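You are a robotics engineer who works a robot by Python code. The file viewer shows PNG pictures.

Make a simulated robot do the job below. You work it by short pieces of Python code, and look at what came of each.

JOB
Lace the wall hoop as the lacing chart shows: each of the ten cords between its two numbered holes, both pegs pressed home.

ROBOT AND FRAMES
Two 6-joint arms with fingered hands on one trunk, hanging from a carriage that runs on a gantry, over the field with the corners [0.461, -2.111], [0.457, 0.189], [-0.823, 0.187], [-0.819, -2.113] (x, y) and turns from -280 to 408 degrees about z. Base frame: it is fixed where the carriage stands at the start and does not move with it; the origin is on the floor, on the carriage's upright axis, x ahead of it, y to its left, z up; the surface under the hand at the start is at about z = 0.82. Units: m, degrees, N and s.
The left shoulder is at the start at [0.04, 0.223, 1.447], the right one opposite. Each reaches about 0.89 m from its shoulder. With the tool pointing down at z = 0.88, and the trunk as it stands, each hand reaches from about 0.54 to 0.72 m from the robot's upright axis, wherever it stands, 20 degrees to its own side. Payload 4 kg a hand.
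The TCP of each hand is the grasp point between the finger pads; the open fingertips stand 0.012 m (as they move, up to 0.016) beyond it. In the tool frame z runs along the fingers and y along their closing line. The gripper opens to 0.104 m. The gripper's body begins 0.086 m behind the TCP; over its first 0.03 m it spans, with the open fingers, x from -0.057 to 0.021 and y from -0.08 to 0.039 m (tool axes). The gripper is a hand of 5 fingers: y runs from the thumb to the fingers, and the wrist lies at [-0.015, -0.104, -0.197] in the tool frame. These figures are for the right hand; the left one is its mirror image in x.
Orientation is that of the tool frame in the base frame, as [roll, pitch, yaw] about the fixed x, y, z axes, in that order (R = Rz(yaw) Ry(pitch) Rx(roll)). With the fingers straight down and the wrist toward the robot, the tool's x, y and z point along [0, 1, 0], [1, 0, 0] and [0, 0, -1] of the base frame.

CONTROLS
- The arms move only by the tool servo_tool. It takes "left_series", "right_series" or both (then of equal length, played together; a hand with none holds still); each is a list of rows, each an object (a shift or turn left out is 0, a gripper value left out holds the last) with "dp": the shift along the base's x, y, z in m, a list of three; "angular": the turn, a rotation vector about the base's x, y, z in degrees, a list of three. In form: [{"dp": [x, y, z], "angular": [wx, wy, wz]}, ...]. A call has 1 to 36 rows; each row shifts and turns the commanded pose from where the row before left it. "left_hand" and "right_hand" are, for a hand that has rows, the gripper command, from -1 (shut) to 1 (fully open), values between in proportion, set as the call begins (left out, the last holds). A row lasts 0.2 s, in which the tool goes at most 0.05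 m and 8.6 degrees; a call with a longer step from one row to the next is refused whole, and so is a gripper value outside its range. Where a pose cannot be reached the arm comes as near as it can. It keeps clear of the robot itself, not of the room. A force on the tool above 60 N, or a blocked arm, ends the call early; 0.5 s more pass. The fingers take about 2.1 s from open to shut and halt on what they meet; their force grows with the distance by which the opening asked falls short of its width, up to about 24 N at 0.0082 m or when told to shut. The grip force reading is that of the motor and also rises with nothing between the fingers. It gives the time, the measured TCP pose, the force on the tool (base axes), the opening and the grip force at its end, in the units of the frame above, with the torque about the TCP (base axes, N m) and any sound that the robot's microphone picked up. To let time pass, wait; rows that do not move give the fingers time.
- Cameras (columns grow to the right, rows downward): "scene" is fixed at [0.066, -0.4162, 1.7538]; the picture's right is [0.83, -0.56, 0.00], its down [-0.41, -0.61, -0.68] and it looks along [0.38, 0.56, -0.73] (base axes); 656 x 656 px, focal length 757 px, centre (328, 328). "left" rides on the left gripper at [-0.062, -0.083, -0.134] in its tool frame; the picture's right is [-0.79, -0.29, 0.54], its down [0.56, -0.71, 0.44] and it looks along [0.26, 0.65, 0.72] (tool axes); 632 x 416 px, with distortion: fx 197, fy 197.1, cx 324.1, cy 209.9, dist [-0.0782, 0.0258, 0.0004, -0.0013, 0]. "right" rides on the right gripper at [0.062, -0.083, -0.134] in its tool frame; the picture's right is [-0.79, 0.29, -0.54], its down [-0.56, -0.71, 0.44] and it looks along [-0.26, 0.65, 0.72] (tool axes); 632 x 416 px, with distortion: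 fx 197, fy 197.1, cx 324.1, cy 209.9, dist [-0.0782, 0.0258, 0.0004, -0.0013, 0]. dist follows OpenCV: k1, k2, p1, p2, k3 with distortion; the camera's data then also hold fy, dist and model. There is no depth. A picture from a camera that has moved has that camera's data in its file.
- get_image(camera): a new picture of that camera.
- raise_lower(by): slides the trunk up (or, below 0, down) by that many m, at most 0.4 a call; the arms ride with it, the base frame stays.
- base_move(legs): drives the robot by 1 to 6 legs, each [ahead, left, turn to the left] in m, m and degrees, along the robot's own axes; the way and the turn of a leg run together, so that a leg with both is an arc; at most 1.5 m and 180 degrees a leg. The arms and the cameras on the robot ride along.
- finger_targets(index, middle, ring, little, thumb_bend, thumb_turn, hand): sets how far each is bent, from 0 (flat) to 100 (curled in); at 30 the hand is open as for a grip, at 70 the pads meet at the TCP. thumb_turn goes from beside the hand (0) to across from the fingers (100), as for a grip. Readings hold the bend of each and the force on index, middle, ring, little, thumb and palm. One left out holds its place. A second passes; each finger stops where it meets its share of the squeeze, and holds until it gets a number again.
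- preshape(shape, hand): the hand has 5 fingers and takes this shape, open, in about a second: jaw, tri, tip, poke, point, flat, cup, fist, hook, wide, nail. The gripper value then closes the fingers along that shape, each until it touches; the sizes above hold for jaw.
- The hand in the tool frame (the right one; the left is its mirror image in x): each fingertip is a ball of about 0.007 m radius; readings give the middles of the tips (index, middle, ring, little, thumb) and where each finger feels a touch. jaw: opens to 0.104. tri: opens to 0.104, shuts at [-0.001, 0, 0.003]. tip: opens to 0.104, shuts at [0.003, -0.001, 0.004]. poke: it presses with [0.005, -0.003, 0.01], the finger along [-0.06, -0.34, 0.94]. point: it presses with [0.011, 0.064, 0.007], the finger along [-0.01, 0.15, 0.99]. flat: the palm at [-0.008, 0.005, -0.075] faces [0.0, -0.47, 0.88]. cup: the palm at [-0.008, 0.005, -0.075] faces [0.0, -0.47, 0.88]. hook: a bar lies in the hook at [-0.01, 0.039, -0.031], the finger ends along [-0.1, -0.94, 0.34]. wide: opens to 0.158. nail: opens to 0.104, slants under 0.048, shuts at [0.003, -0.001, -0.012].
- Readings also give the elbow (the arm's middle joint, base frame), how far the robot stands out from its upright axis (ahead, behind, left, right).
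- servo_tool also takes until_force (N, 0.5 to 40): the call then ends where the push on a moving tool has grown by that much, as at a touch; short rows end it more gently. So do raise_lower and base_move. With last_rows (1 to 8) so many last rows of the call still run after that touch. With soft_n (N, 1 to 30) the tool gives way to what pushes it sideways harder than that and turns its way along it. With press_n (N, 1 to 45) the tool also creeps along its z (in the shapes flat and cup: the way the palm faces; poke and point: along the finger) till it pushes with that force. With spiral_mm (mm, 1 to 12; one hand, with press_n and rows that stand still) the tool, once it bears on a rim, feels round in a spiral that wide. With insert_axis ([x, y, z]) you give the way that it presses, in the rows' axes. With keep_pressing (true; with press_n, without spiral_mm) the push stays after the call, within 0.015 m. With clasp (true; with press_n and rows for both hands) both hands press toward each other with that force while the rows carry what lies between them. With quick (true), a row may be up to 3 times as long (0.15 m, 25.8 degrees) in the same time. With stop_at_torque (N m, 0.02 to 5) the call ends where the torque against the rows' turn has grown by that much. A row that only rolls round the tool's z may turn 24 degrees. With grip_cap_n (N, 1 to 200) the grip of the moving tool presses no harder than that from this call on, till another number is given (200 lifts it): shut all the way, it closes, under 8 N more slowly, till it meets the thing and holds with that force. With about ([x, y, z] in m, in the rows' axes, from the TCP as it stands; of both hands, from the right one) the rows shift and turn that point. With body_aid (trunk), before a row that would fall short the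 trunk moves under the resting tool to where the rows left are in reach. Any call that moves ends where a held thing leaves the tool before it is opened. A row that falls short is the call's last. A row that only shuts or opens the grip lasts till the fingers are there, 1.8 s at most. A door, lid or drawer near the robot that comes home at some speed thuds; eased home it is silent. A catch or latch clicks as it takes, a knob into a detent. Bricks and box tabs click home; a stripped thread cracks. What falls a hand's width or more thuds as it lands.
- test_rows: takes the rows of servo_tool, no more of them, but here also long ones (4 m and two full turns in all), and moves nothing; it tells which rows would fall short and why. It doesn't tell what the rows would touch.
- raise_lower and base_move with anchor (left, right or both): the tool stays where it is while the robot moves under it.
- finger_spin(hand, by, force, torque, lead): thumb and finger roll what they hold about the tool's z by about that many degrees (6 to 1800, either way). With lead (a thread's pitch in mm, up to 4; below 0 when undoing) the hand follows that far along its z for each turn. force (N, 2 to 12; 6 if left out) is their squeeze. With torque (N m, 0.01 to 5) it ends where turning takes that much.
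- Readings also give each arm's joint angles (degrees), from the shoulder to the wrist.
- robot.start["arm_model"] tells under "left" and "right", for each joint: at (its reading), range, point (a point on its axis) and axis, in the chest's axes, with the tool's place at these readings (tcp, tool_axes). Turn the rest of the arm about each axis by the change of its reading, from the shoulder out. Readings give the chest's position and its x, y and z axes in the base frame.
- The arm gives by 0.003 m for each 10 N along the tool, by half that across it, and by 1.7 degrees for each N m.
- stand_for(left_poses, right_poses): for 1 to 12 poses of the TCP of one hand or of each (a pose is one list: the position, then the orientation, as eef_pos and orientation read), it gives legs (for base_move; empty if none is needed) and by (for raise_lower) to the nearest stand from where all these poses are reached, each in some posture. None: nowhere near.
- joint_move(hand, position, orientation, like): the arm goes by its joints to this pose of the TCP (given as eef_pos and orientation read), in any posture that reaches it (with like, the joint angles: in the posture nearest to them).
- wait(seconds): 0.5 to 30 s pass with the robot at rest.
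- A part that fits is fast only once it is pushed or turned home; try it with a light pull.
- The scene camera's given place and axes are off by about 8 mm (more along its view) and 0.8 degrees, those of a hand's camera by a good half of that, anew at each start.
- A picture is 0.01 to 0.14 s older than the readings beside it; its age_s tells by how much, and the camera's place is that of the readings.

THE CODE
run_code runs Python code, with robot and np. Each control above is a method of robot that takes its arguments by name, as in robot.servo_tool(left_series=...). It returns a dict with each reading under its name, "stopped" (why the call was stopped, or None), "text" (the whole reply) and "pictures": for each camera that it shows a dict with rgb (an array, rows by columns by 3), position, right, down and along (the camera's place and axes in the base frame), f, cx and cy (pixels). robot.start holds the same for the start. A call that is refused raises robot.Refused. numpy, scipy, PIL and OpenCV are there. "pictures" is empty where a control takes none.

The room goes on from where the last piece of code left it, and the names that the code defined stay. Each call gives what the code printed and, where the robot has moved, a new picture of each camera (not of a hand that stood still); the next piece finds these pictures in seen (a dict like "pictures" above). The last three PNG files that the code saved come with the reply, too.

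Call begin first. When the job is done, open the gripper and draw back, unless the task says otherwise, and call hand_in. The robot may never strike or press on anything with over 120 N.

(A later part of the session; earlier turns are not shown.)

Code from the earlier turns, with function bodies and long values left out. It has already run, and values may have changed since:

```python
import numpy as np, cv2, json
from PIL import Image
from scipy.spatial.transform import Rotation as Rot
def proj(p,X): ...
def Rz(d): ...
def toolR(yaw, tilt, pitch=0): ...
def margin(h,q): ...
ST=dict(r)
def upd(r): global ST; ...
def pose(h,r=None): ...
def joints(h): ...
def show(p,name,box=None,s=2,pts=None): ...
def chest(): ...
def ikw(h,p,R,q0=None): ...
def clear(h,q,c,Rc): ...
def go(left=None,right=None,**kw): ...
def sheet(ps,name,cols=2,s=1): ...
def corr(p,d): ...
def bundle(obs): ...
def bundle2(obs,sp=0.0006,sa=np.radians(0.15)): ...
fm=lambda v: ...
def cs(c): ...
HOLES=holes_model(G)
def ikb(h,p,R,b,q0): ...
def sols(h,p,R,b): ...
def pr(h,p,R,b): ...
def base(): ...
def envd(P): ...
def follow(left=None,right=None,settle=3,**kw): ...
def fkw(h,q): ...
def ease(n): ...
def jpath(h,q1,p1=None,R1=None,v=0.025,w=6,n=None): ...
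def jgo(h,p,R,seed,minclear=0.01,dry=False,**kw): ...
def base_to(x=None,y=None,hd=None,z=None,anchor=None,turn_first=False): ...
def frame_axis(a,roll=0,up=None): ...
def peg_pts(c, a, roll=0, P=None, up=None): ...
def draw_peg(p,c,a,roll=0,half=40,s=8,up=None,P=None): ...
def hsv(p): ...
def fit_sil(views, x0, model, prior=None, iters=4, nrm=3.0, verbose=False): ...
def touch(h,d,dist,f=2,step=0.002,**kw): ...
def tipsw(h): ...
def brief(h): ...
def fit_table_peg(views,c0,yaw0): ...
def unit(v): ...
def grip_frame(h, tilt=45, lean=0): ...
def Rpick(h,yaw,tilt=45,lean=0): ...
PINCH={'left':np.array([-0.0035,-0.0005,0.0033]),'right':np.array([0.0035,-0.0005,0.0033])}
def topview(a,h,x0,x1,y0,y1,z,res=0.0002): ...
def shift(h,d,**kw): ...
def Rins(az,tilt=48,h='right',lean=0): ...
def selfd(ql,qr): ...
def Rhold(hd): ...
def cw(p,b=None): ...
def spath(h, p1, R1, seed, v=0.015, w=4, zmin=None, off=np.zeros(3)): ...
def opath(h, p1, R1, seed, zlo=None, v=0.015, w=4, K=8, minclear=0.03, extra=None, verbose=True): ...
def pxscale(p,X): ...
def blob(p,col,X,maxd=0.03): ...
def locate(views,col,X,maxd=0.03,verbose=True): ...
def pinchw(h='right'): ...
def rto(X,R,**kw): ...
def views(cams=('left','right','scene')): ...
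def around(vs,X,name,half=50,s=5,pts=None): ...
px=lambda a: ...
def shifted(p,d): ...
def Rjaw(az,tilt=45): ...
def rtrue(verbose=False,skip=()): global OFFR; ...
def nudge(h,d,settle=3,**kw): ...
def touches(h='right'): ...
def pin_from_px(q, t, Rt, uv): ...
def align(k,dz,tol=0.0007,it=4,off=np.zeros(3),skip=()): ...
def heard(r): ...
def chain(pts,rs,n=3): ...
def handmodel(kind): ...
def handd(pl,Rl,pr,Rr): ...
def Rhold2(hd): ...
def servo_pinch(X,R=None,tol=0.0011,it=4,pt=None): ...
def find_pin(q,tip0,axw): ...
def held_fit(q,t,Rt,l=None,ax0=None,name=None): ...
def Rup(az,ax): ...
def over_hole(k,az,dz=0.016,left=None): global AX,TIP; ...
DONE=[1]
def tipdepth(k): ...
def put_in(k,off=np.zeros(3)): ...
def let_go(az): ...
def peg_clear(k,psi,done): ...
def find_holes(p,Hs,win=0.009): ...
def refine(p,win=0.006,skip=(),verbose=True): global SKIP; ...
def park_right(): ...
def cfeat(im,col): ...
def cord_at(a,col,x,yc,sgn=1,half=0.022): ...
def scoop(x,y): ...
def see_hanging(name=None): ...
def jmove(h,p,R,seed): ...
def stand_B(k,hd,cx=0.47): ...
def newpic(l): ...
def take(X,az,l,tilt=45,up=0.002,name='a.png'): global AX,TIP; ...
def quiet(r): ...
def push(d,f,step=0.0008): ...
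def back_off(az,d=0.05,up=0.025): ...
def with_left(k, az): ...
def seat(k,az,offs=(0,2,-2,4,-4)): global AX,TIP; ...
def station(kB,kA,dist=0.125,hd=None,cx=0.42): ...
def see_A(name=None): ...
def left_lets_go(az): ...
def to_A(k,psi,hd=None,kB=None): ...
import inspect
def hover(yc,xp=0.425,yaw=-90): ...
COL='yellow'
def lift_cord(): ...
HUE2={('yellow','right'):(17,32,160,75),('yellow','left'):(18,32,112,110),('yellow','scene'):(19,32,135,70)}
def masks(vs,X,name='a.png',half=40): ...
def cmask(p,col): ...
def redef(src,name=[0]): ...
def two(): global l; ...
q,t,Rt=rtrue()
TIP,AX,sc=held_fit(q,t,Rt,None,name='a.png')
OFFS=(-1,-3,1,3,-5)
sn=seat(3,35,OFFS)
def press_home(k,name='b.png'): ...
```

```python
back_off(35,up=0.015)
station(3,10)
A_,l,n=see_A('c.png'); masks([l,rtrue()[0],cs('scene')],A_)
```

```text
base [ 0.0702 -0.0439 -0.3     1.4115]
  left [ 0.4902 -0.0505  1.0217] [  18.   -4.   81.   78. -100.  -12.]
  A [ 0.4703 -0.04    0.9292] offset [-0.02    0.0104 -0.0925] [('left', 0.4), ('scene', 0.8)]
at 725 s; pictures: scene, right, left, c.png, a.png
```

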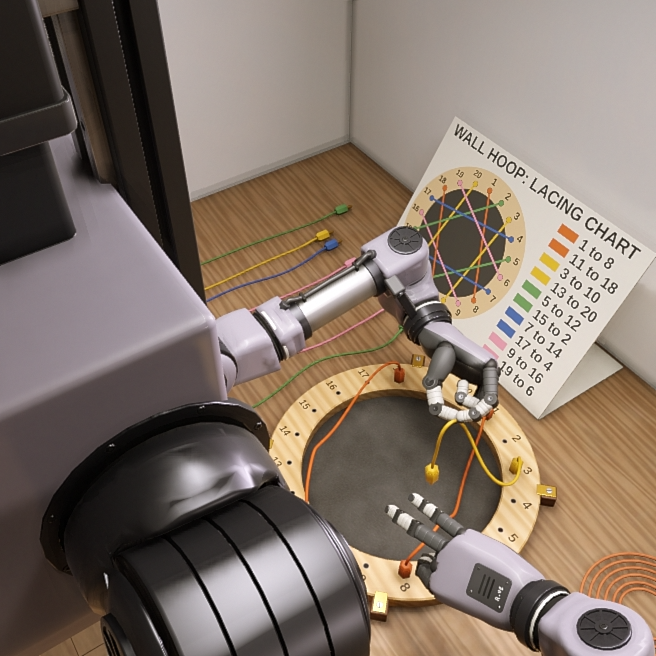

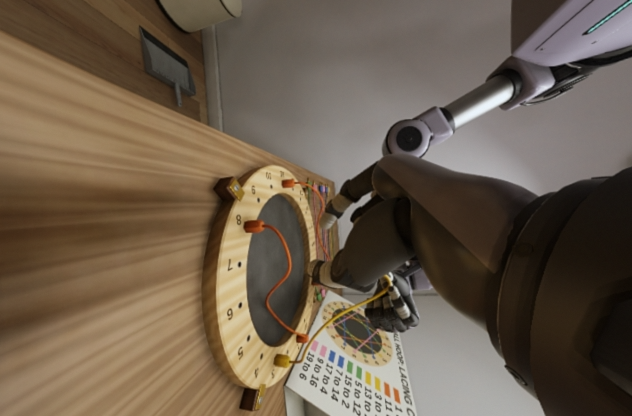

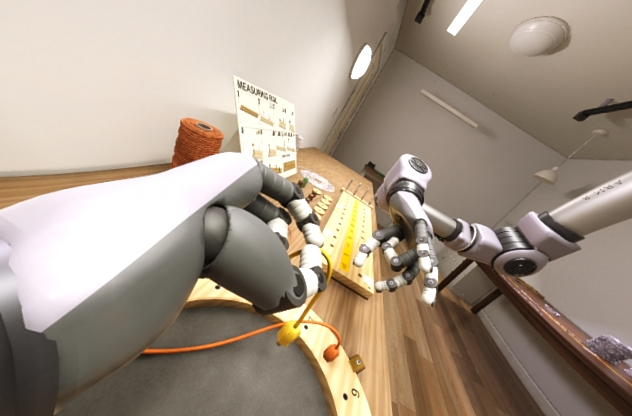

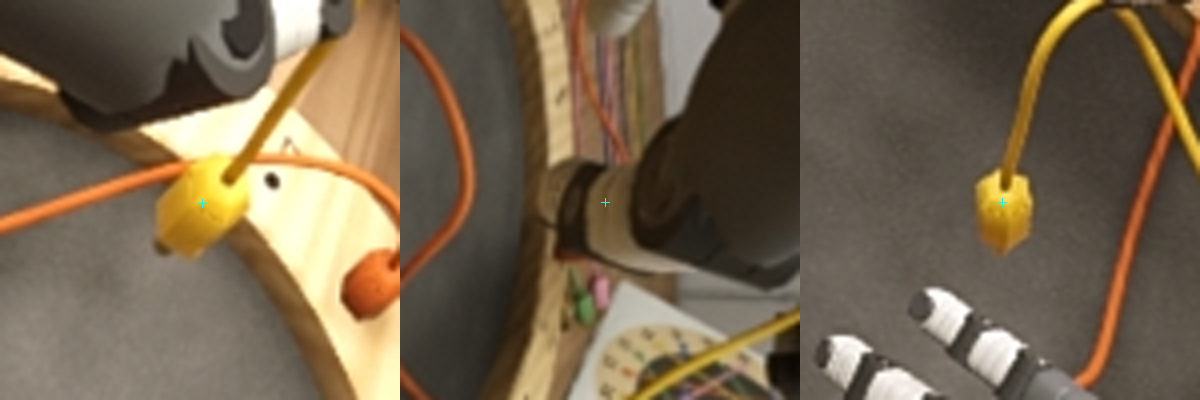

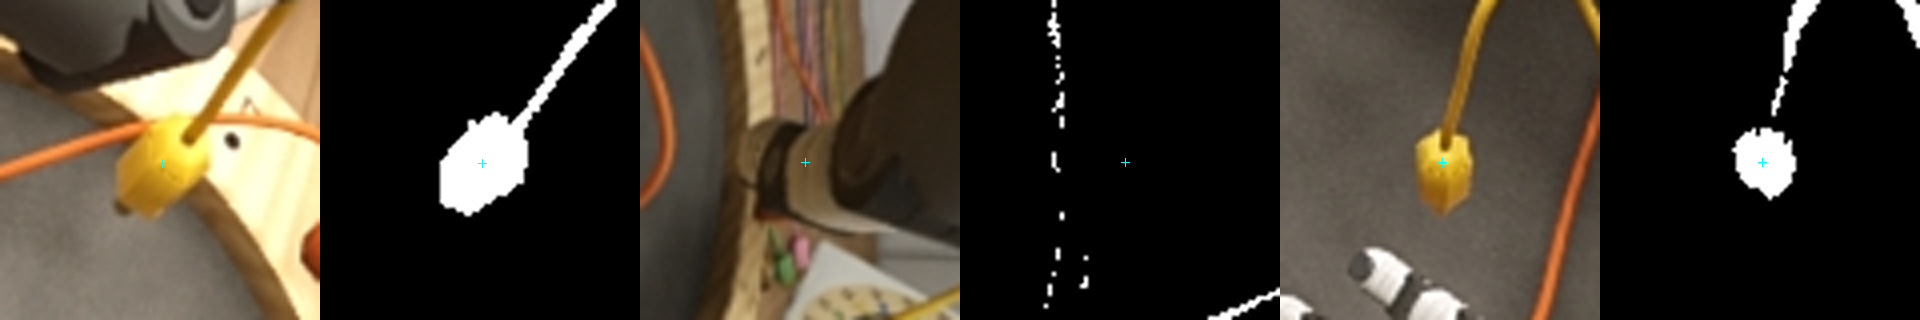

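```python
HUE2[('yellow','scene')]=(17,32,160,70)
src=inspect.getsource(take)
src=src.replace("    d=X2+[0,0,up]-(t","    X3=X2+[0,0,up]+0.001*fw\n    d=X3-(t").replace("q,t,Rt=servo_pinch(X2+[0,0,up])","upd(robot.wait(seconds=0.8)); q,t,Rt=servo_pinch(X3)")
src=src.replace("upd(robot.wait(seconds=0.6))\n    l=newpic(l)","upd(robot.wait(seconds=1.5))\n    l=newpic(l)")
src=src.replace("name='a.png'):","name='a.png',usel=True):").replace("l if l is not None else None","l if usel else None")
redef(src); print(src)
take(A_,base()[2]+52,l)
```

```text
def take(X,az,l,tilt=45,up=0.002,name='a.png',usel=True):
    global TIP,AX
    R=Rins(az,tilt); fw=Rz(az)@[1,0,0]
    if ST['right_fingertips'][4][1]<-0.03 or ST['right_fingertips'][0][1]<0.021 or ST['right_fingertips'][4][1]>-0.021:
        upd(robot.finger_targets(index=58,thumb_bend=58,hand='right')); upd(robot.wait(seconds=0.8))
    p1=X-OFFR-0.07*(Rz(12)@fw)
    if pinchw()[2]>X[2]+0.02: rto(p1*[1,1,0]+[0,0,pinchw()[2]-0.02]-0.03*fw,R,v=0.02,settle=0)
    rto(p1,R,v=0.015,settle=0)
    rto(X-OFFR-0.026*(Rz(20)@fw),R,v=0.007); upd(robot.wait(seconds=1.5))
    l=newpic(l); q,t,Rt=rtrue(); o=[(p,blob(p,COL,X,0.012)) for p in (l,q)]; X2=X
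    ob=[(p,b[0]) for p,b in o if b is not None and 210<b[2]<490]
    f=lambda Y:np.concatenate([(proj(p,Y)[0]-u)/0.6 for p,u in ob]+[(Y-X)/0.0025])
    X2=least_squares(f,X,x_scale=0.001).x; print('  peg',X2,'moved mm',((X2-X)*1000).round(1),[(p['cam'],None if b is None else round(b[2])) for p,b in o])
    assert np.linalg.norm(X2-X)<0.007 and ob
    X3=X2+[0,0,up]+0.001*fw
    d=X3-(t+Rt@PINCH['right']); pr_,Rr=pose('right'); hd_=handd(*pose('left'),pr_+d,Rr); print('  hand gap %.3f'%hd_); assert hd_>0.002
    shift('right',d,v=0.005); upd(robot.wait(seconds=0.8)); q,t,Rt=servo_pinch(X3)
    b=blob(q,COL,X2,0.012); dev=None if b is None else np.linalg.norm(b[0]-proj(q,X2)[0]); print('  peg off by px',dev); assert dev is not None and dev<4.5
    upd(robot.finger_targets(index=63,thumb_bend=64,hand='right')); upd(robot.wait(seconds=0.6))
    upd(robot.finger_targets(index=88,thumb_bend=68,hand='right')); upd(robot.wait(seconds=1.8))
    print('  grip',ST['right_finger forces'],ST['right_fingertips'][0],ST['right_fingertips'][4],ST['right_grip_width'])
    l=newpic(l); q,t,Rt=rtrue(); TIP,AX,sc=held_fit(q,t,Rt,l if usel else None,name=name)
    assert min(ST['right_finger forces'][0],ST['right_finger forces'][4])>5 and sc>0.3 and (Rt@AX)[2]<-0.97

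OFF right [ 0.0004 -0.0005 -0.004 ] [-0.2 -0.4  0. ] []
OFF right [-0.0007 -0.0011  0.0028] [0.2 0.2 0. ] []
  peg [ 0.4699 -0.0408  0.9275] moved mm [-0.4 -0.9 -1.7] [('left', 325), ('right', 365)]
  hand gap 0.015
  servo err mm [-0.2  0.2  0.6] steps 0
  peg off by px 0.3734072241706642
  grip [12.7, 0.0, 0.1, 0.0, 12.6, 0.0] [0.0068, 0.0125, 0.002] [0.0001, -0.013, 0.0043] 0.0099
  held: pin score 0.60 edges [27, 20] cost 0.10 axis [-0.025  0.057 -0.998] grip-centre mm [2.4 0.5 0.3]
at 740 s; pictures: scene, right, a.png
```

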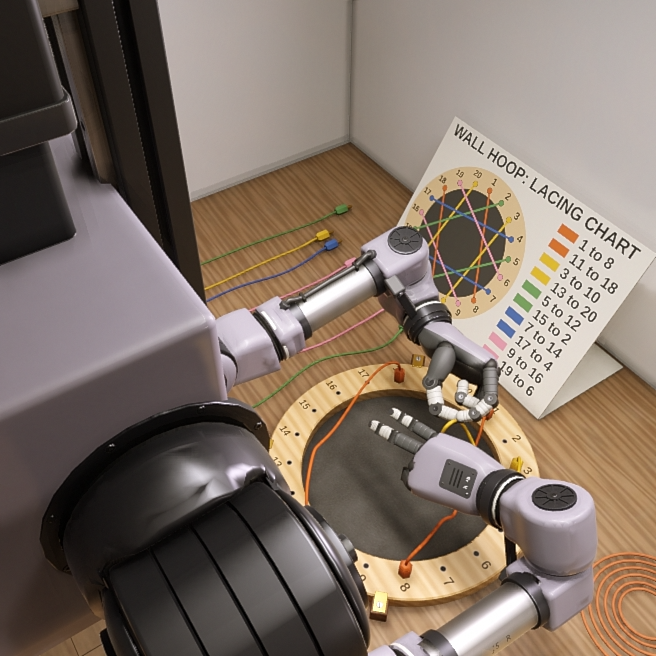

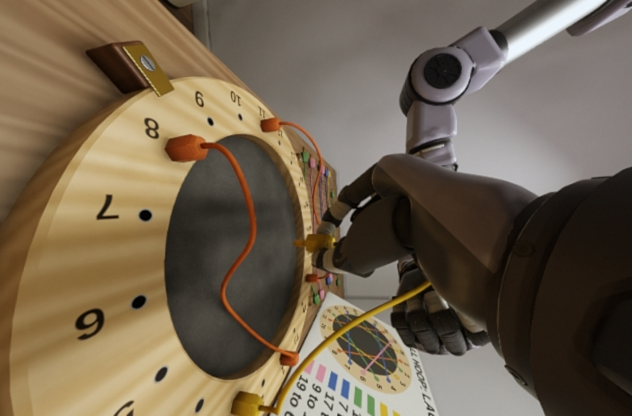

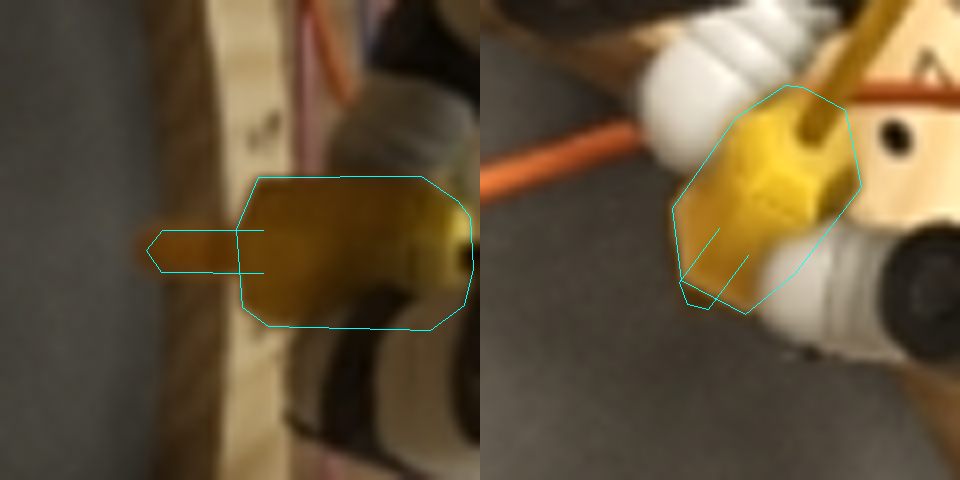

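```python
print([(a,round(peg_clear(10,a,DONE),4)) for a in (20,30,40,50,60)])
left_lets_go(base()[2]+52)
q,t,Rt=to_A(10,40,kB=3)
```

```text
[(20, np.float64(0.0107)), (30, np.float64(0.0138)), (40, np.float64(0.0161)), (50, np.float64(0.0189)), (60, np.float64(0.0222))]
  peg after base move [0.3277 0.0192] from other hole 0.296
Traceback (most recent call last):
  File "code107", line 3, in <module>
    q,t,Rt=to_A(10,40,kB=3)
           ~~~~^^^^^^^^^^^^
  File "code82", line 15, in to_A
    end=xy+Rz(hd)[:2,:2]@mid; dB=np.linalg.norm(end-HOLES[kB-1][:2]); print('  peg after base move',end,'from other hole %.3f'%dB); assert dB<0.295
                                                                                                                                           ^^^^^^^^
AssertionError
at 751 s; pictures: scene, right, left
```

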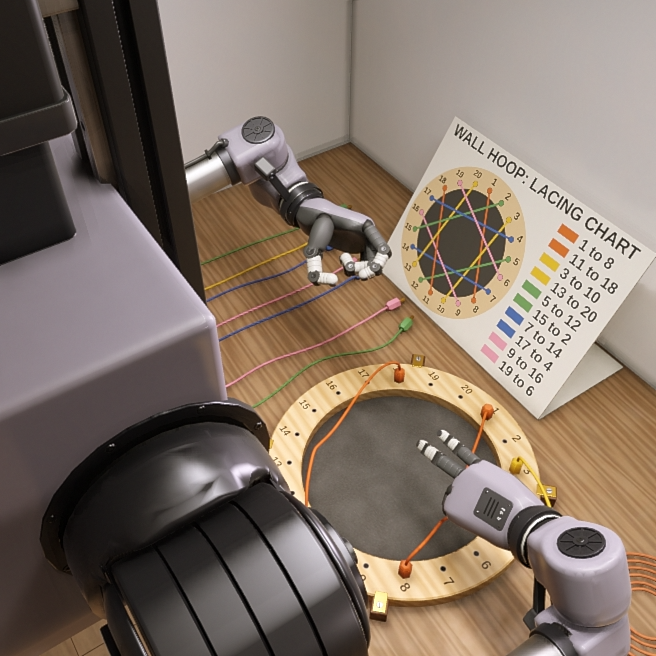

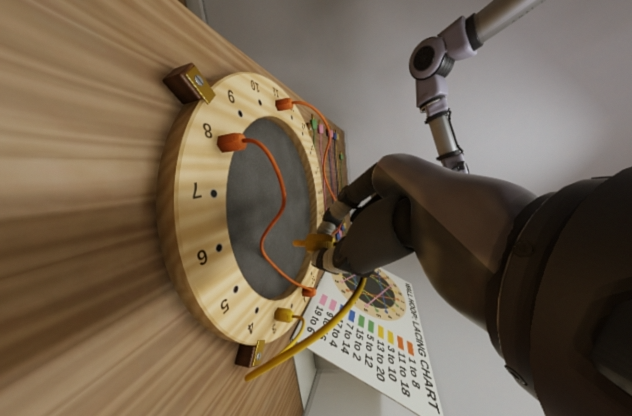

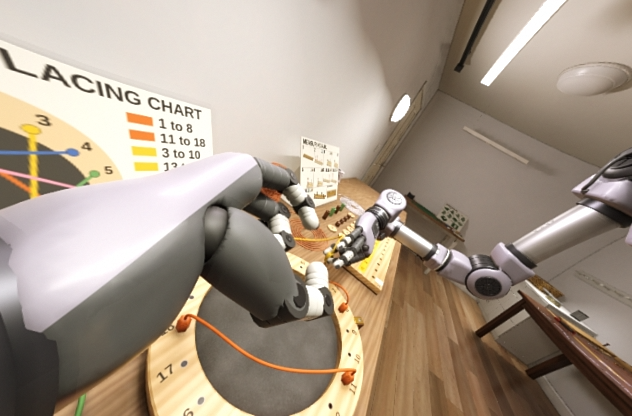

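```python
b=base(); print(b,pinchw(),joints('right'))
print(base_to(b[0]-0.085,b[1]+0.045,0))
s=cs('scene'); show(s,'a.png',(300,330,656,656),3)
```

```text
[ 0.0699 -0.0437 -0.3     1.4115] [ 0.4875 -0.1067  0.9342] [   0.     5.7   87.7 -115.    83.    40.4]
[-0.0138  0.0027  0.2     1.4116]
at 753 s; pictures: scene, right, left, a.png
```

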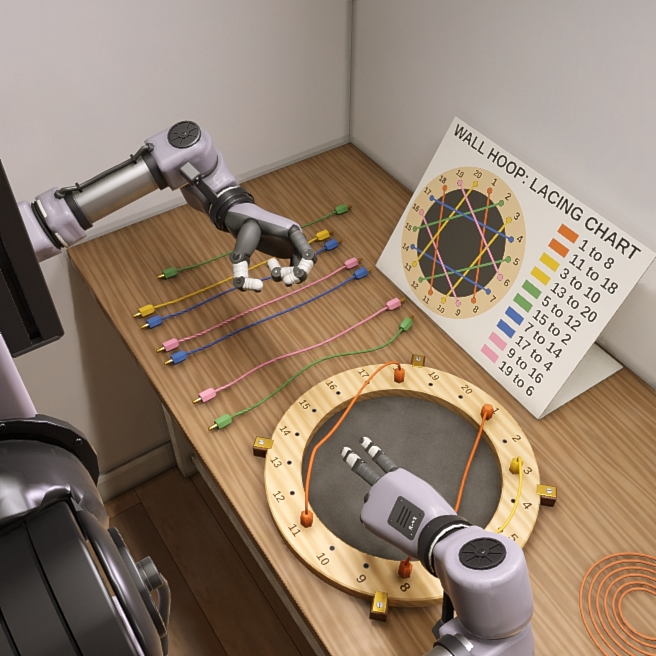

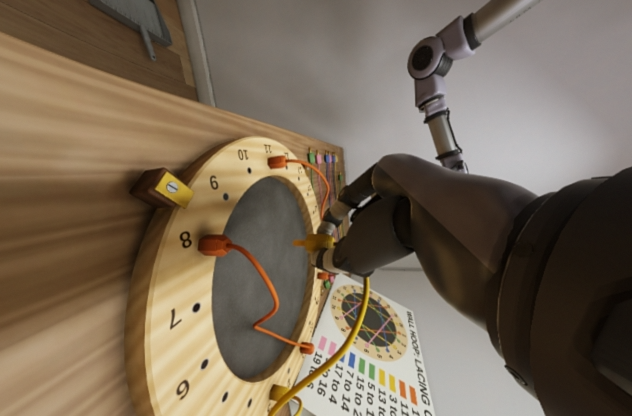

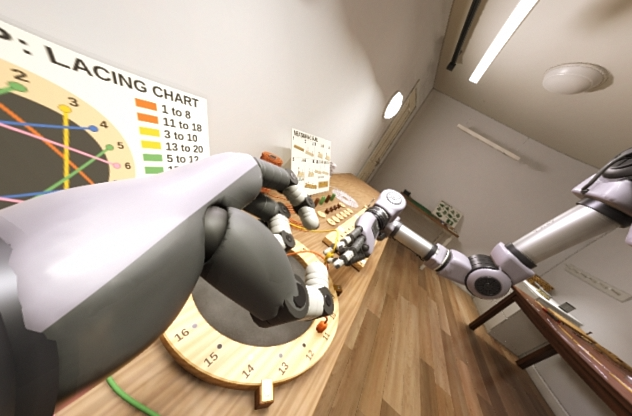

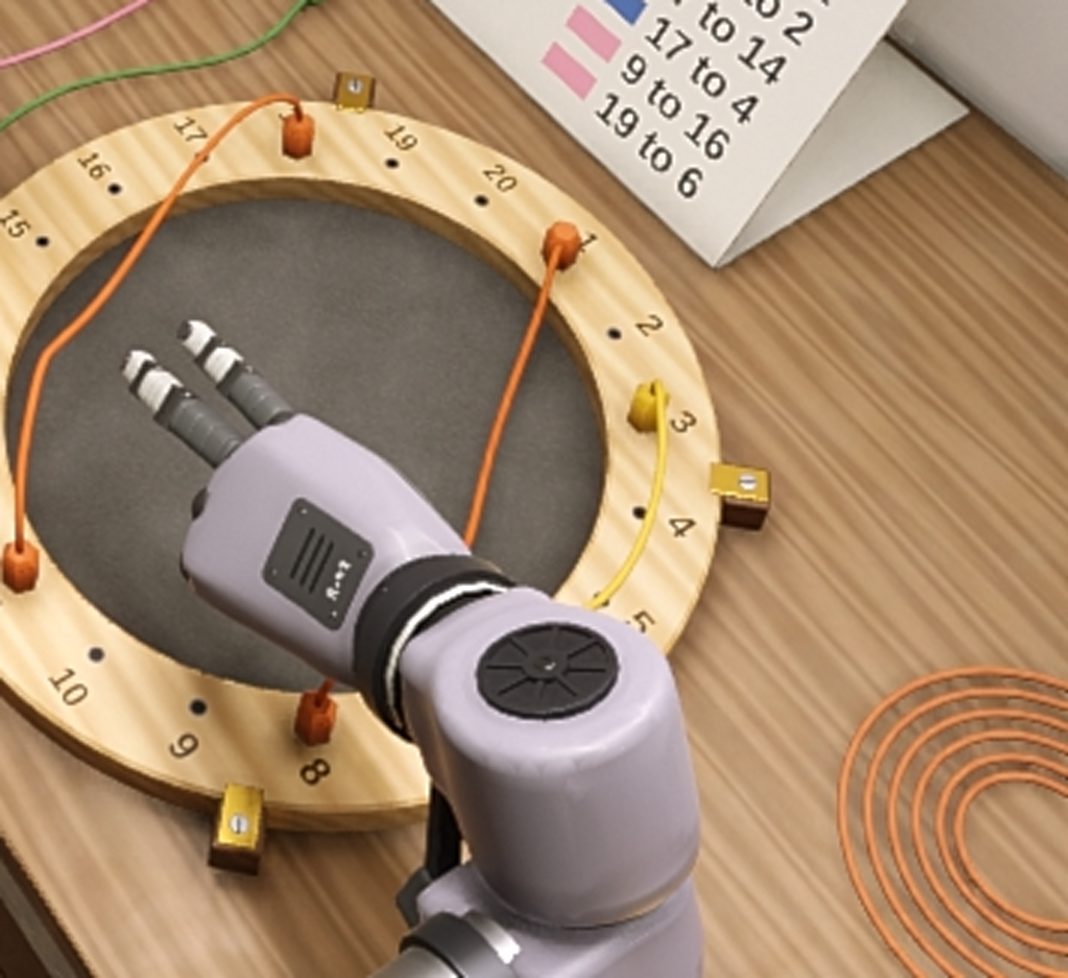

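```python
def to_A(k,psi,hd=None,kB=None,loc=(0.42,-0.07),z=0.935):
    b=base(); hd=b[2] if hd is None else hd
    # arm first at a safe height, then the base carries the peg to just short of its hole
    tgt=HOLES[k-1][:2]+0.015*unit(HOLES[kB-1]-HOLES[k-1])[:2]
    R=Rup(b[2]+psi-hd,AX); m=cw([*loc,z]); assert np.linalg.norm(m[:2]-HOLES[kB-1][:2])<0.28
    rto(m,R,v=0.012,w=4)
    xy=np.minimum(tgt-Rz(hd)[:2,:2]@np.array(loc),[0.12,0.183])
    for h_ in (b[2],hd):
        end=xy+Rz(h_)[:2,:2]@np.array(loc); dB=np.linalg.norm(end-HOLES[kB-1][:2]); print('  peg after base move',end,'from other hole %.3f'%dB)
    print('base',base_to(xy[0],xy[1],hd,turn_first=True))
    return over_hole(k,psi)
q,t,Rt=to_A(10,40,kB=3)
sn=seat(10,40,OFFS); print(sn)
```

```text
  peg after base move [ 0.3457 -0.0232] from other hole 0.269
  peg after base move [ 0.3457 -0.0232] from other hole 0.269
base [-0.0777  0.0421 -0.      1.4112]
OFF right [-0.0025  0.0016  0.0002] [-0.1  0.1  0. ] []
  right holes [9, 10] shift [ 1.5 -3.2 -1.5] res 0.08
  held: pin score 0.70 edges [24] cost 0.14 axis [-0.028  0.006 -1.   ] grip-centre mm [1.9 0.1 0.9]
  tip-hole mm [ 1.6  1.1 16.5] [  -1.    5.   80. -114.   79.   32.]
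  servo err mm [ 0.6 -0.  -0.5] steps 3
  offset -1 push [-0.8 -2.5 -0.5] [0.1, 0.2, 2.2] []
  held: pin score 0.72 edges [21] cost 0.21 axis [-0.025 -0.02  -0.999] grip-centre mm [ 2.1 -0.1  0.9]
  servo err mm [-0.1 -0.6  0.2] steps 3
  offset -3 push [-1.1 -3.2 -0.9] [0.0, 0.4, 2.1] []
  held: pin score 0.73 edges [23] cost 0.21 axis [-0.03  -0.003 -1.   ] grip-centre mm [ 2.3 -0.3  1. ]
  servo err mm [ 0.2  0.5 -0.2] steps 1
  offset 1 push [ 0.3  1.1 -8.4] [-0.2, -0.6, 2.1] []
    [ -0.5   0.6 -13.7] [-1.17 -0.39  9.15] []
    [ -0.4   0.5 -14.6] [-1.6   0.13  8.94] []
    [ -0.    1.  -17.3] [-1.48  0.63  9.16] []
    [ -1.2  -0.3 -18.1] [-1.75 -0.37 10.26] []
STOPPED: stopped in row 5 (right hand): the held thing left the tool; the commanded pose is now the measured one
    [ -0.7   3.7 -17.4] [-6.94  5.62 16.31] []
    [ -1.7   3.1 -18.9] [-0.51 -0.25  4.74] []
  end [ -1.7   3.1 -18.9] [-0.51 -0.25  4.74] no snap
  open [0.008, 0.0241, 0.0044] [-0.0003, -0.0236, 0.0028] [0.1, 0.1, 0.0, 0.0, 0.1, 0.0] [-0.3, 0.3, -0.2]
False
at 794 s; pictures: scene, right, left, c.png, b.png
```

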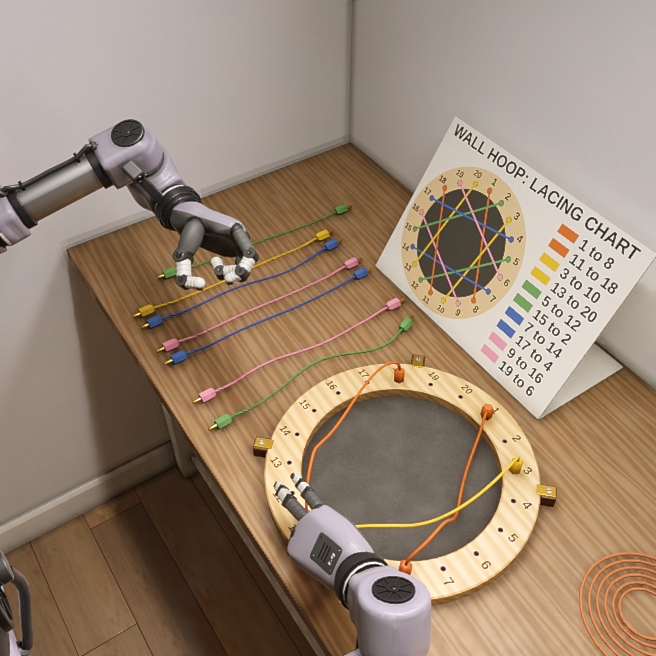

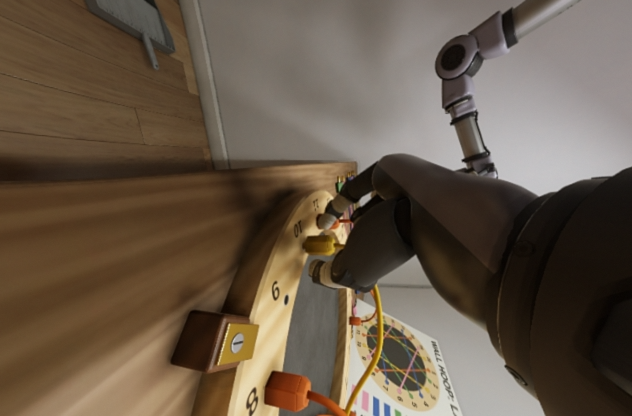

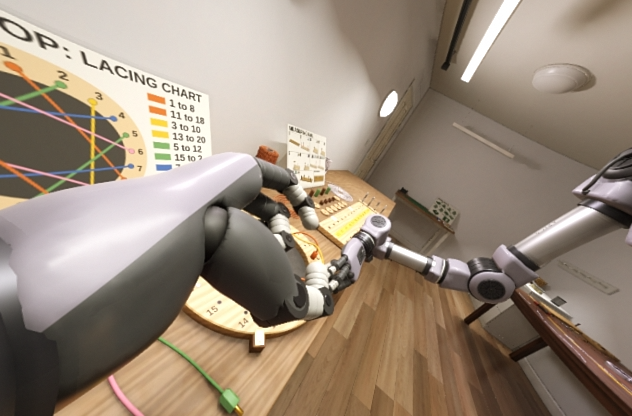

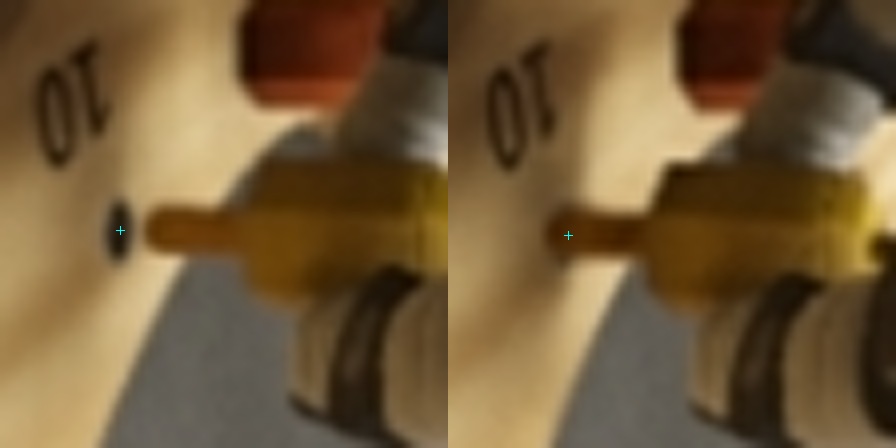

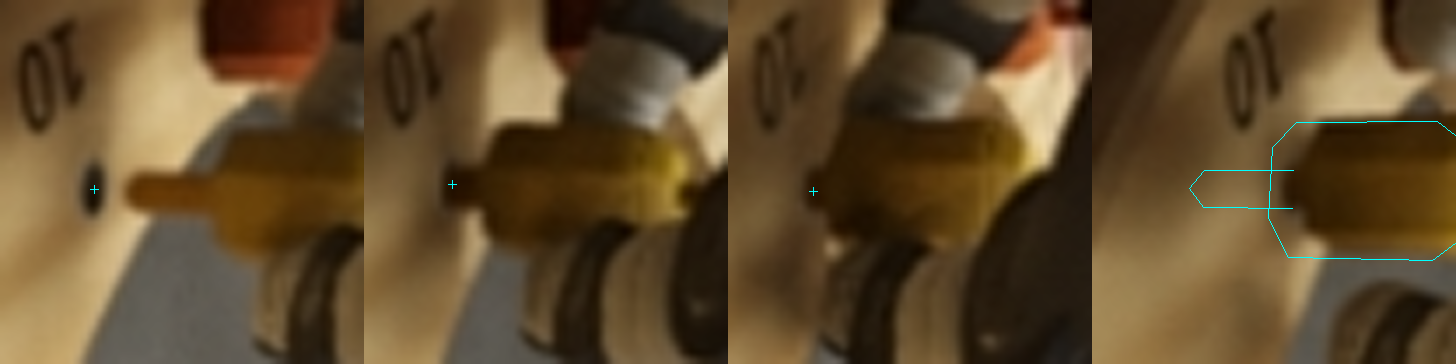

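```python
src=inspect.getsource(seat).replace("for i in range(7):\n        if sn: break\n        r=nudge","for i in range(1):\n        if sn or tipdepth(k)[0][2]<-13.5: break\n        r=nudge").replace("r=push(0.006,13)","r=push(0.005,11)")
redef(src)
print(press_home(10))
```

```text
servo err mm [ 0.3 -0.  -0.2] steps 1
  closed [0.006, 0.0066, 0.0028] [0.0001, -0.0073, 0.0024] [0.0, 0.0, 0.0, 0.1, 0.1, 0.0]
  push [-0.6 -0.2 38.5] [0.2, -0.5, 3.2] []
    [ 0.5  0.5 37.7] [-0.31 -0.38  5.49] [] [0.0, 0.0, 0.1, 0.1, 0.0, 0.1]
    [ 0.7  0.5 36.9] [-0.15 -0.24  7.01] [] [0.1, 0.0, 0.0, 0.0, 0.1, 0.0]
    [ 0.3 -0.  34.8] [-0.57 -0.54  5.42] ['heard: snap'] [0.0, 0.1, 0.0, 0.0, 0.0, 0.0]
  end [-0.1 -0.2 34.2] [-0.46, -0.23, 6.02]
True
at 810 s; pictures: scene, right, b.png
```

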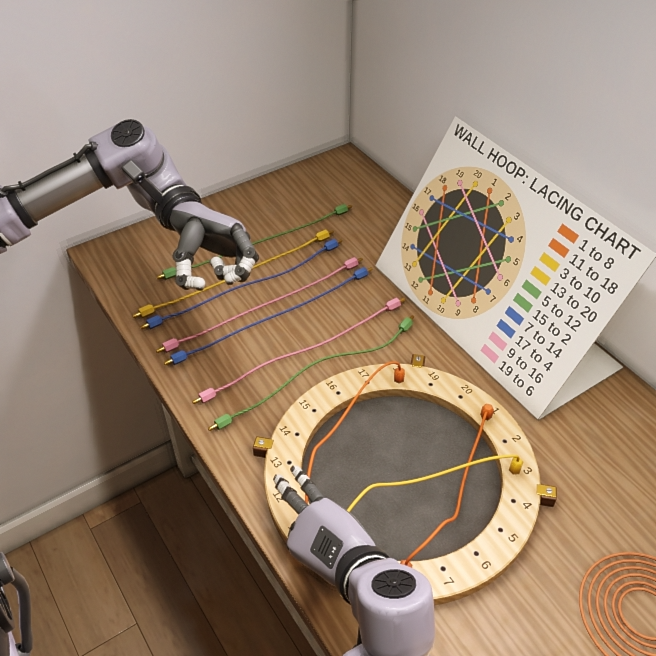

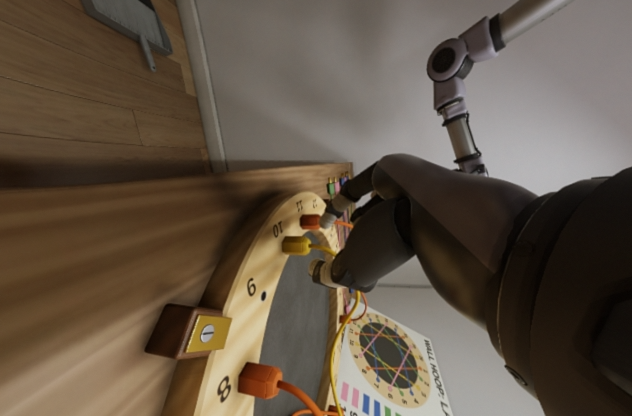

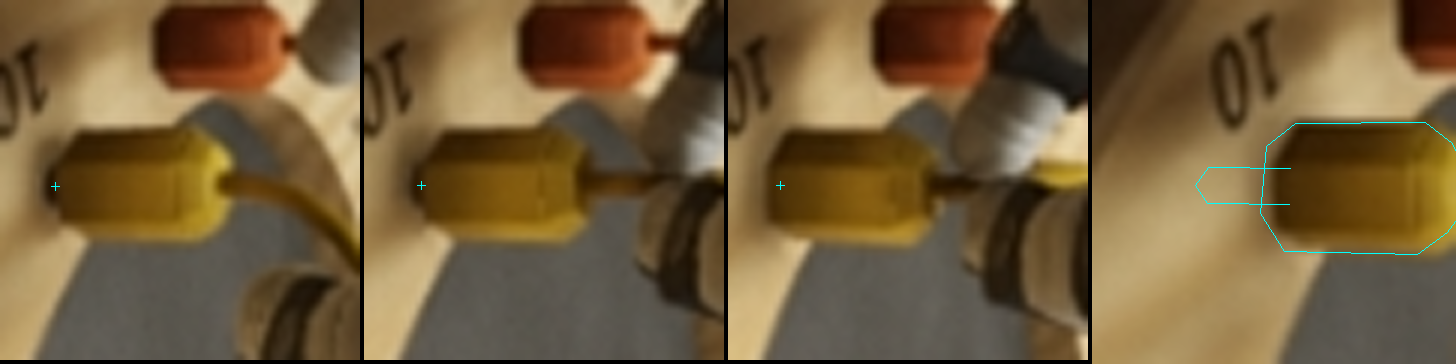

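```python
back_off(40,up=0.015); park_right()
a=hover(0.531)
print(cord_at(a,COL,0.425,0.531,-1),joints('left'),tipsw('left')[[0,4]],ST['left_grip_width'])
Image.fromarray(topview(a,'left',0.29,0.50,0.46,0.61,0.8225,0.0003)).save('a.png')
```

```text
base [-0.0182  0.1791 -0.1     1.4183]
left opath n 15 margin 18 clear 0.046 wally 10 zmin 0.900 x 0.39..0.44 [ 14.  26.  82.  63. -97. -89.]
(0.5292, -0.7, 51) [ 15.4  23.2  71.9  59.1 -92.9 -96.6] [[0.4167 0.5191 0.8631]
 [0.4221 0.5446 0.8637]] 0.0121
at 823 s; pictures: scene, right, left, a.png
```

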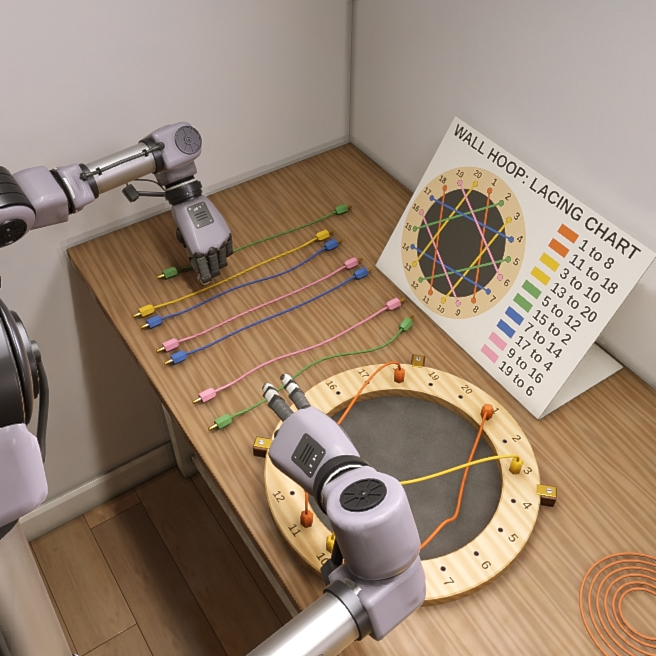

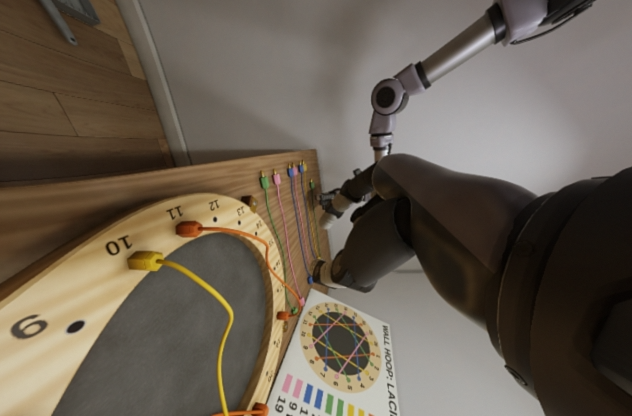

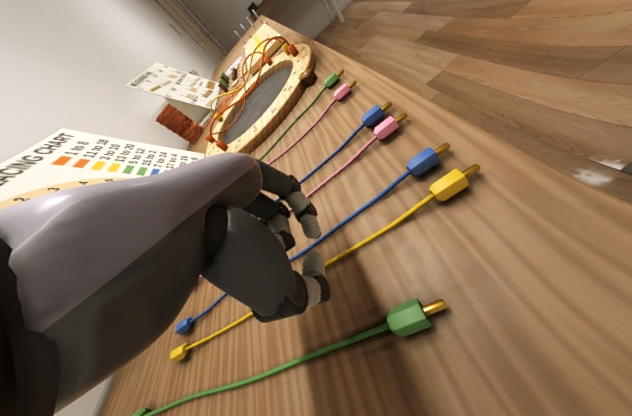

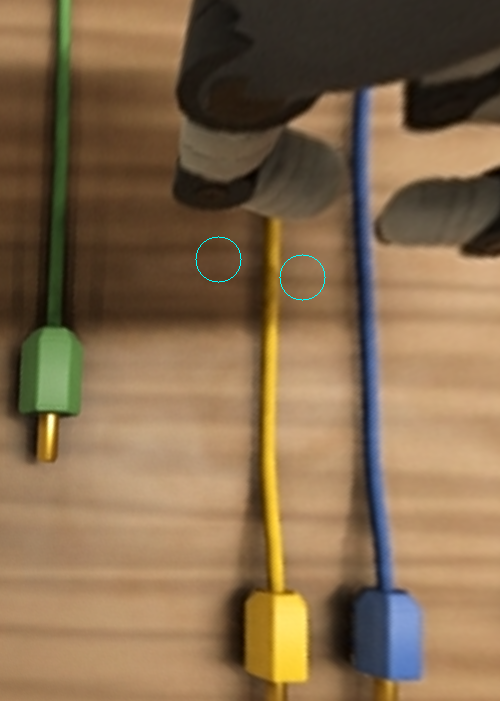

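```python
scoop(0.425,0.5297); print(joints('left'),pose('left')[0])
p,R=pose('left'); q=joints('left')
W=[(p,R),(p*[1,1,0]+[0.015,0,0.97],toolR(-55,-10)),(p*[1,1,0]+[0.04,-0.01,1.14],toolR(-25,-50,-5))]
for a_,b_ in zip(W,W[1:]):
    for t in np.linspace(0,1,5)[1:]:
        w=Rot.from_matrix(b_[1]@a_[1].T).as_rotvec()
        q,ok=ikw('left',a_[0]+(b_[0]-a_[0])*t,Rot.from_rotvec(w*t).as_matrix()@a_[1],q); print(ok,q.round(),round(margin('left',q)),clear('left',q,*chest()))
```

```text
down [[0.4225, 0.5153, 0.8264], [0.4277, 0.5416, 0.828]] [0.1, 0.1, 0.0, 0.1, 0.5, 0.0]
  lifted [-0.006, 0.0025, -0.0105] [-0.0007, -0.0063, -0.0142]
[ 16.9  22.2  69.4  57.8 -92.4 -97.7] [0.4278 0.5286 0.8469]
True [ 14.  25.  77.  62. -92. -84.] 23 (0.044200796374975024, 'wally', 10)
True [ 13.  28.  84.  65. -90. -71.] 25 (0.0410007613538899, 'wally', 10)
True [ 11.  31.  90.  67. -89. -58.] 26 (0.038949622656235736, 'wally', 10)
True [ 10.  33.  95.  68. -87. -45.] 28 (0.03811999688597549, 'wally', 10)
True [ 13.  38.  94.  79. -87. -34.] 28 (0.017470429742310764, 'wally', 10)
True [ 15.  43.  93.  89. -85. -24.] 30 (-0.00032268566203581817, 'wally', 10)
True [ 16.  47.  93.  99. -83. -13.] 32 (-0.014366230617991652, 'wally', 10)
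True [ 16.  51.  93. 108. -78.  -3.] 37 (-0.023948726120780542, 'wally', 10)
at 833 s; pictures: scene, left
```

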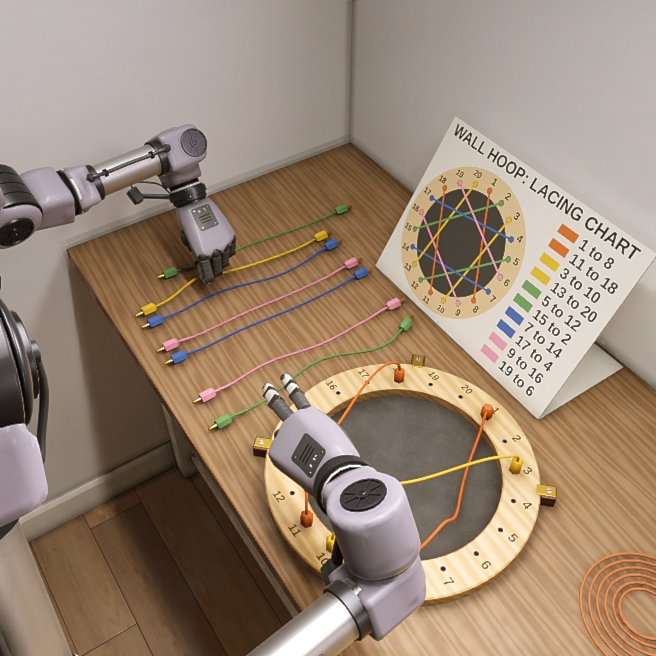

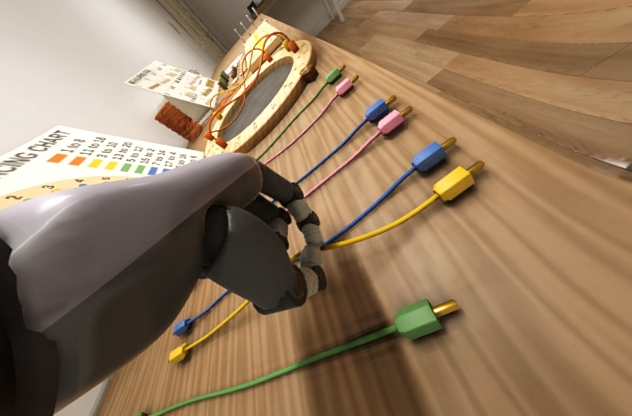

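```python
def testpath(W,h='left'):
    q=joints(h); W=[pose(h)]+W; out=[]
    for a_,b_ in zip(W,W[1:]):
        for t in np.linspace(0,1,5)[1:]:
            w=Rot.from_matrix(b_[1]@a_[1].T).as_rotvec()
            q,ok=ikw(h,a_[0]+(b_[0]-a_[0])*t,Rot.from_rotvec(w*t).as_matrix()@a_[1],q); c=clear(h,q,*chest()); out.append((ok,round(margin(h,q)),round(c[0],3),c[1]))
        print('  ',q.round(),all(o[0] for o in out[-4:]),min(o[1] for o in out[-4:]),min(o[2:] for o in out[-4:]))
p,R=pose('left')
for W in ([(p*[1,1,0]+[0.015,0,0.97],toolR(-55,-5)),(p*[1,1,0]+[0.04,-0.03,1.13],toolR(-25,-25,-5))],
          [(p*[1,1,0]+[0.015,0,0.97],toolR(-55,-5)),(p*[1,1,0]+[0.04,-0.03,1.13],toolR(-10,-30,-10))],
          [(p*[1,1,0]+[0.015,0,0.97],toolR(-55,-5)),(p*[1,1,0]+[0.04,-0.03,1.13],toolR(-30,-20,-15))]):
    testpath(W); print()
```

```text
[  7.  34. 100.  65. -83. -45.] True 24 (0.044, 'wally')
   [  9.  50. 114.  80. -72.   4.] True 30 (0.021, 'wally')

   [  7.  34. 100.  65. -83. -45.] True 24 (0.044, 'wally')
   [ -4.  58. 121.  73. -49.  21.] True 23 (-0.008, 'wally')

   [  7.  34. 100.  65. -83. -45.] True 24 (0.044, 'wally')
   [  3.  56. 116.  86. -57.  -7.] True 28 (-0.001, 'wally')
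at 833 s; pictures: none, as the robot has not moved
```

```python
def evalpath(W,h='left'):
    q=joints(h); W=[pose(h)]+W; mm=999; cc=9; okk=True
    for a_,b_ in zip(W,W[1:]):
        for t in np.linspace(0,1,5)[1:]:
            w=Rot.from_matrix(b_[1]@a_[1].T).as_rotvec()
            q,ok=ikw(h,a_[0]+(b_[0]-a_[0])*t,Rot.from_rotvec(w*t).as_matrix()@a_[1],q); okk&=ok; mm=min(mm,margin(h,q)); cc=min(cc,clear(h,q,*chest())[0])
    return okk,round(mm),round(cc,3),q.round()
res=[]
for yaw in (-55,-40,-25,-10):
    for tl in (-10,-25,-40):
        for pt in (0,10,20):
            W=[(p*[1,1,0]+[0.015,0,0.97],toolR(-55,-5)),(p*[1,1,0]+[0.04,-0.04,1.12],toolR(yaw,tl,pt))]
            e=evalpath(W)
            if e[0] and e[1]>=10 and e[2]>0.035: print(yaw,tl,pt,e)
```

```text
-55 -10 0 (True, 14, 0.044, array([  22.,   35.,  109.,   72., -101.,  -25.]))
-40 -10 0 (True, 22, 0.044, array([ 17.,  37., 116.,  65., -93., -11.]))
-40 -25 0 (True, 21, 0.044, array([ 21.,  39., 105.,  80., -94.,  -8.]))
-25 -10 0 (True, 23, 0.044, array([ 12.,  36., 121.,  55., -90.,   4.]))
-25 -25 0 (True, 24, 0.044, array([ 13.,  43., 113.,  74., -82.,   7.]))
-25 -25 10 (True, 16, 0.044, array([ 21.,  35., 109.,  67., -99.,   9.]))
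-25 -40 10 (True, 21, 0.036, array([ 21.,  40., 101.,  82., -94.,  12.]))
-10 -10 0 (True, 19, 0.044, array([ 10.,  31., 125.,  41., -91.,  16.]))
-10 -25 0 (True, 23, 0.044, array([  6.,  44., 121.,  62., -75.,  24.]))
-10 -25 10 (True, 22, 0.044, array([ 15.,  37., 116.,  60., -93.,  24.]))
-10 -40 10 (True, 24, 0.04, array([ 12.,  45., 110.,  78., -80.,  27.]))
-10 -40 20 (True, 20, 0.044, array([ 19.,  39., 106.,  74., -95.,  31.]))
at 833 s; pictures: none, as the robot has not moved
```

```python
def lift_cord():
    p,R=pose('left'); yaw=np.degrees(np.arctan2(R[1,1],R[0,1]))
    if yaw<0 and p[1]>0.42: W=[(p*[1,1,0]+[0.015,0,0.97],toolR(-55,-5)),(p*[1,1,0]+[0.04,-0.04,1.125],toolR(-25,-25,0))]
    elif yaw<0: W=[(p*[1,1,0]+[0.015,0,max(0.97,p[2]+0.02)],toolR(-55,-10)),(p*[1,1,0]+[0.04,-0.01,1.14],toolR(-25,-50,-5))]
    else: W=[(p*[1,1,0]+[-0.015,0,0.97],toolR(65,-18)),(p*[1,1,0]+[-0.03,-0.01,1.14],toolR(25,-55,-5))]
    e=evalpath(W); print('  lift path',e); assert e[0] and e[1]>5 and e[2]>0.02
    for w in W: go(left=w,v=0.013,w=4,settle=0 if w is W[0] else 2)
    L,ok=opath('left',cw([0.44,0.10,1.185]),Rhold2(base()[2]),[20,10,90,85,-100,0],K=4,v=0.015,w=4,minclear=0.04); assert ok
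    follow(left=L)
go(right=(cw([0.34,-0.15,1.02]),None),v=0.02)
lift_cord()
print([(a,round(peg_clear(20,a,DONE),4)) for a in (-10,0,8,15,25,40,60,75,85)])
```

```text
lift path (True, 24, 0.044, array([ 13.,  43., 114.,  74., -83.,   7.]))
OFF left [ 0.0004 -0.0032 -0.0007] [ 0.1 -0.1  0.1] []
left opath n 18 margin 14 clear 0.054 wally 4 zmin 1.126 x 0.42..0.47 [  24.   15.  100.  102. -101.   12.]
[(-10, np.float64(0.014)), (0, np.float64(0.0105)), (8, np.float64(0.0068)), (15, np.float64(0.0025)), (25, np.float64(-0.0047)), (40, np.float64(-0.0092)), (60, np.float64(-0.0036)), (75, np.float64(0.0071)), (85, np.float64(0.0151))]
at 846 s; pictures: scene, right, left
```

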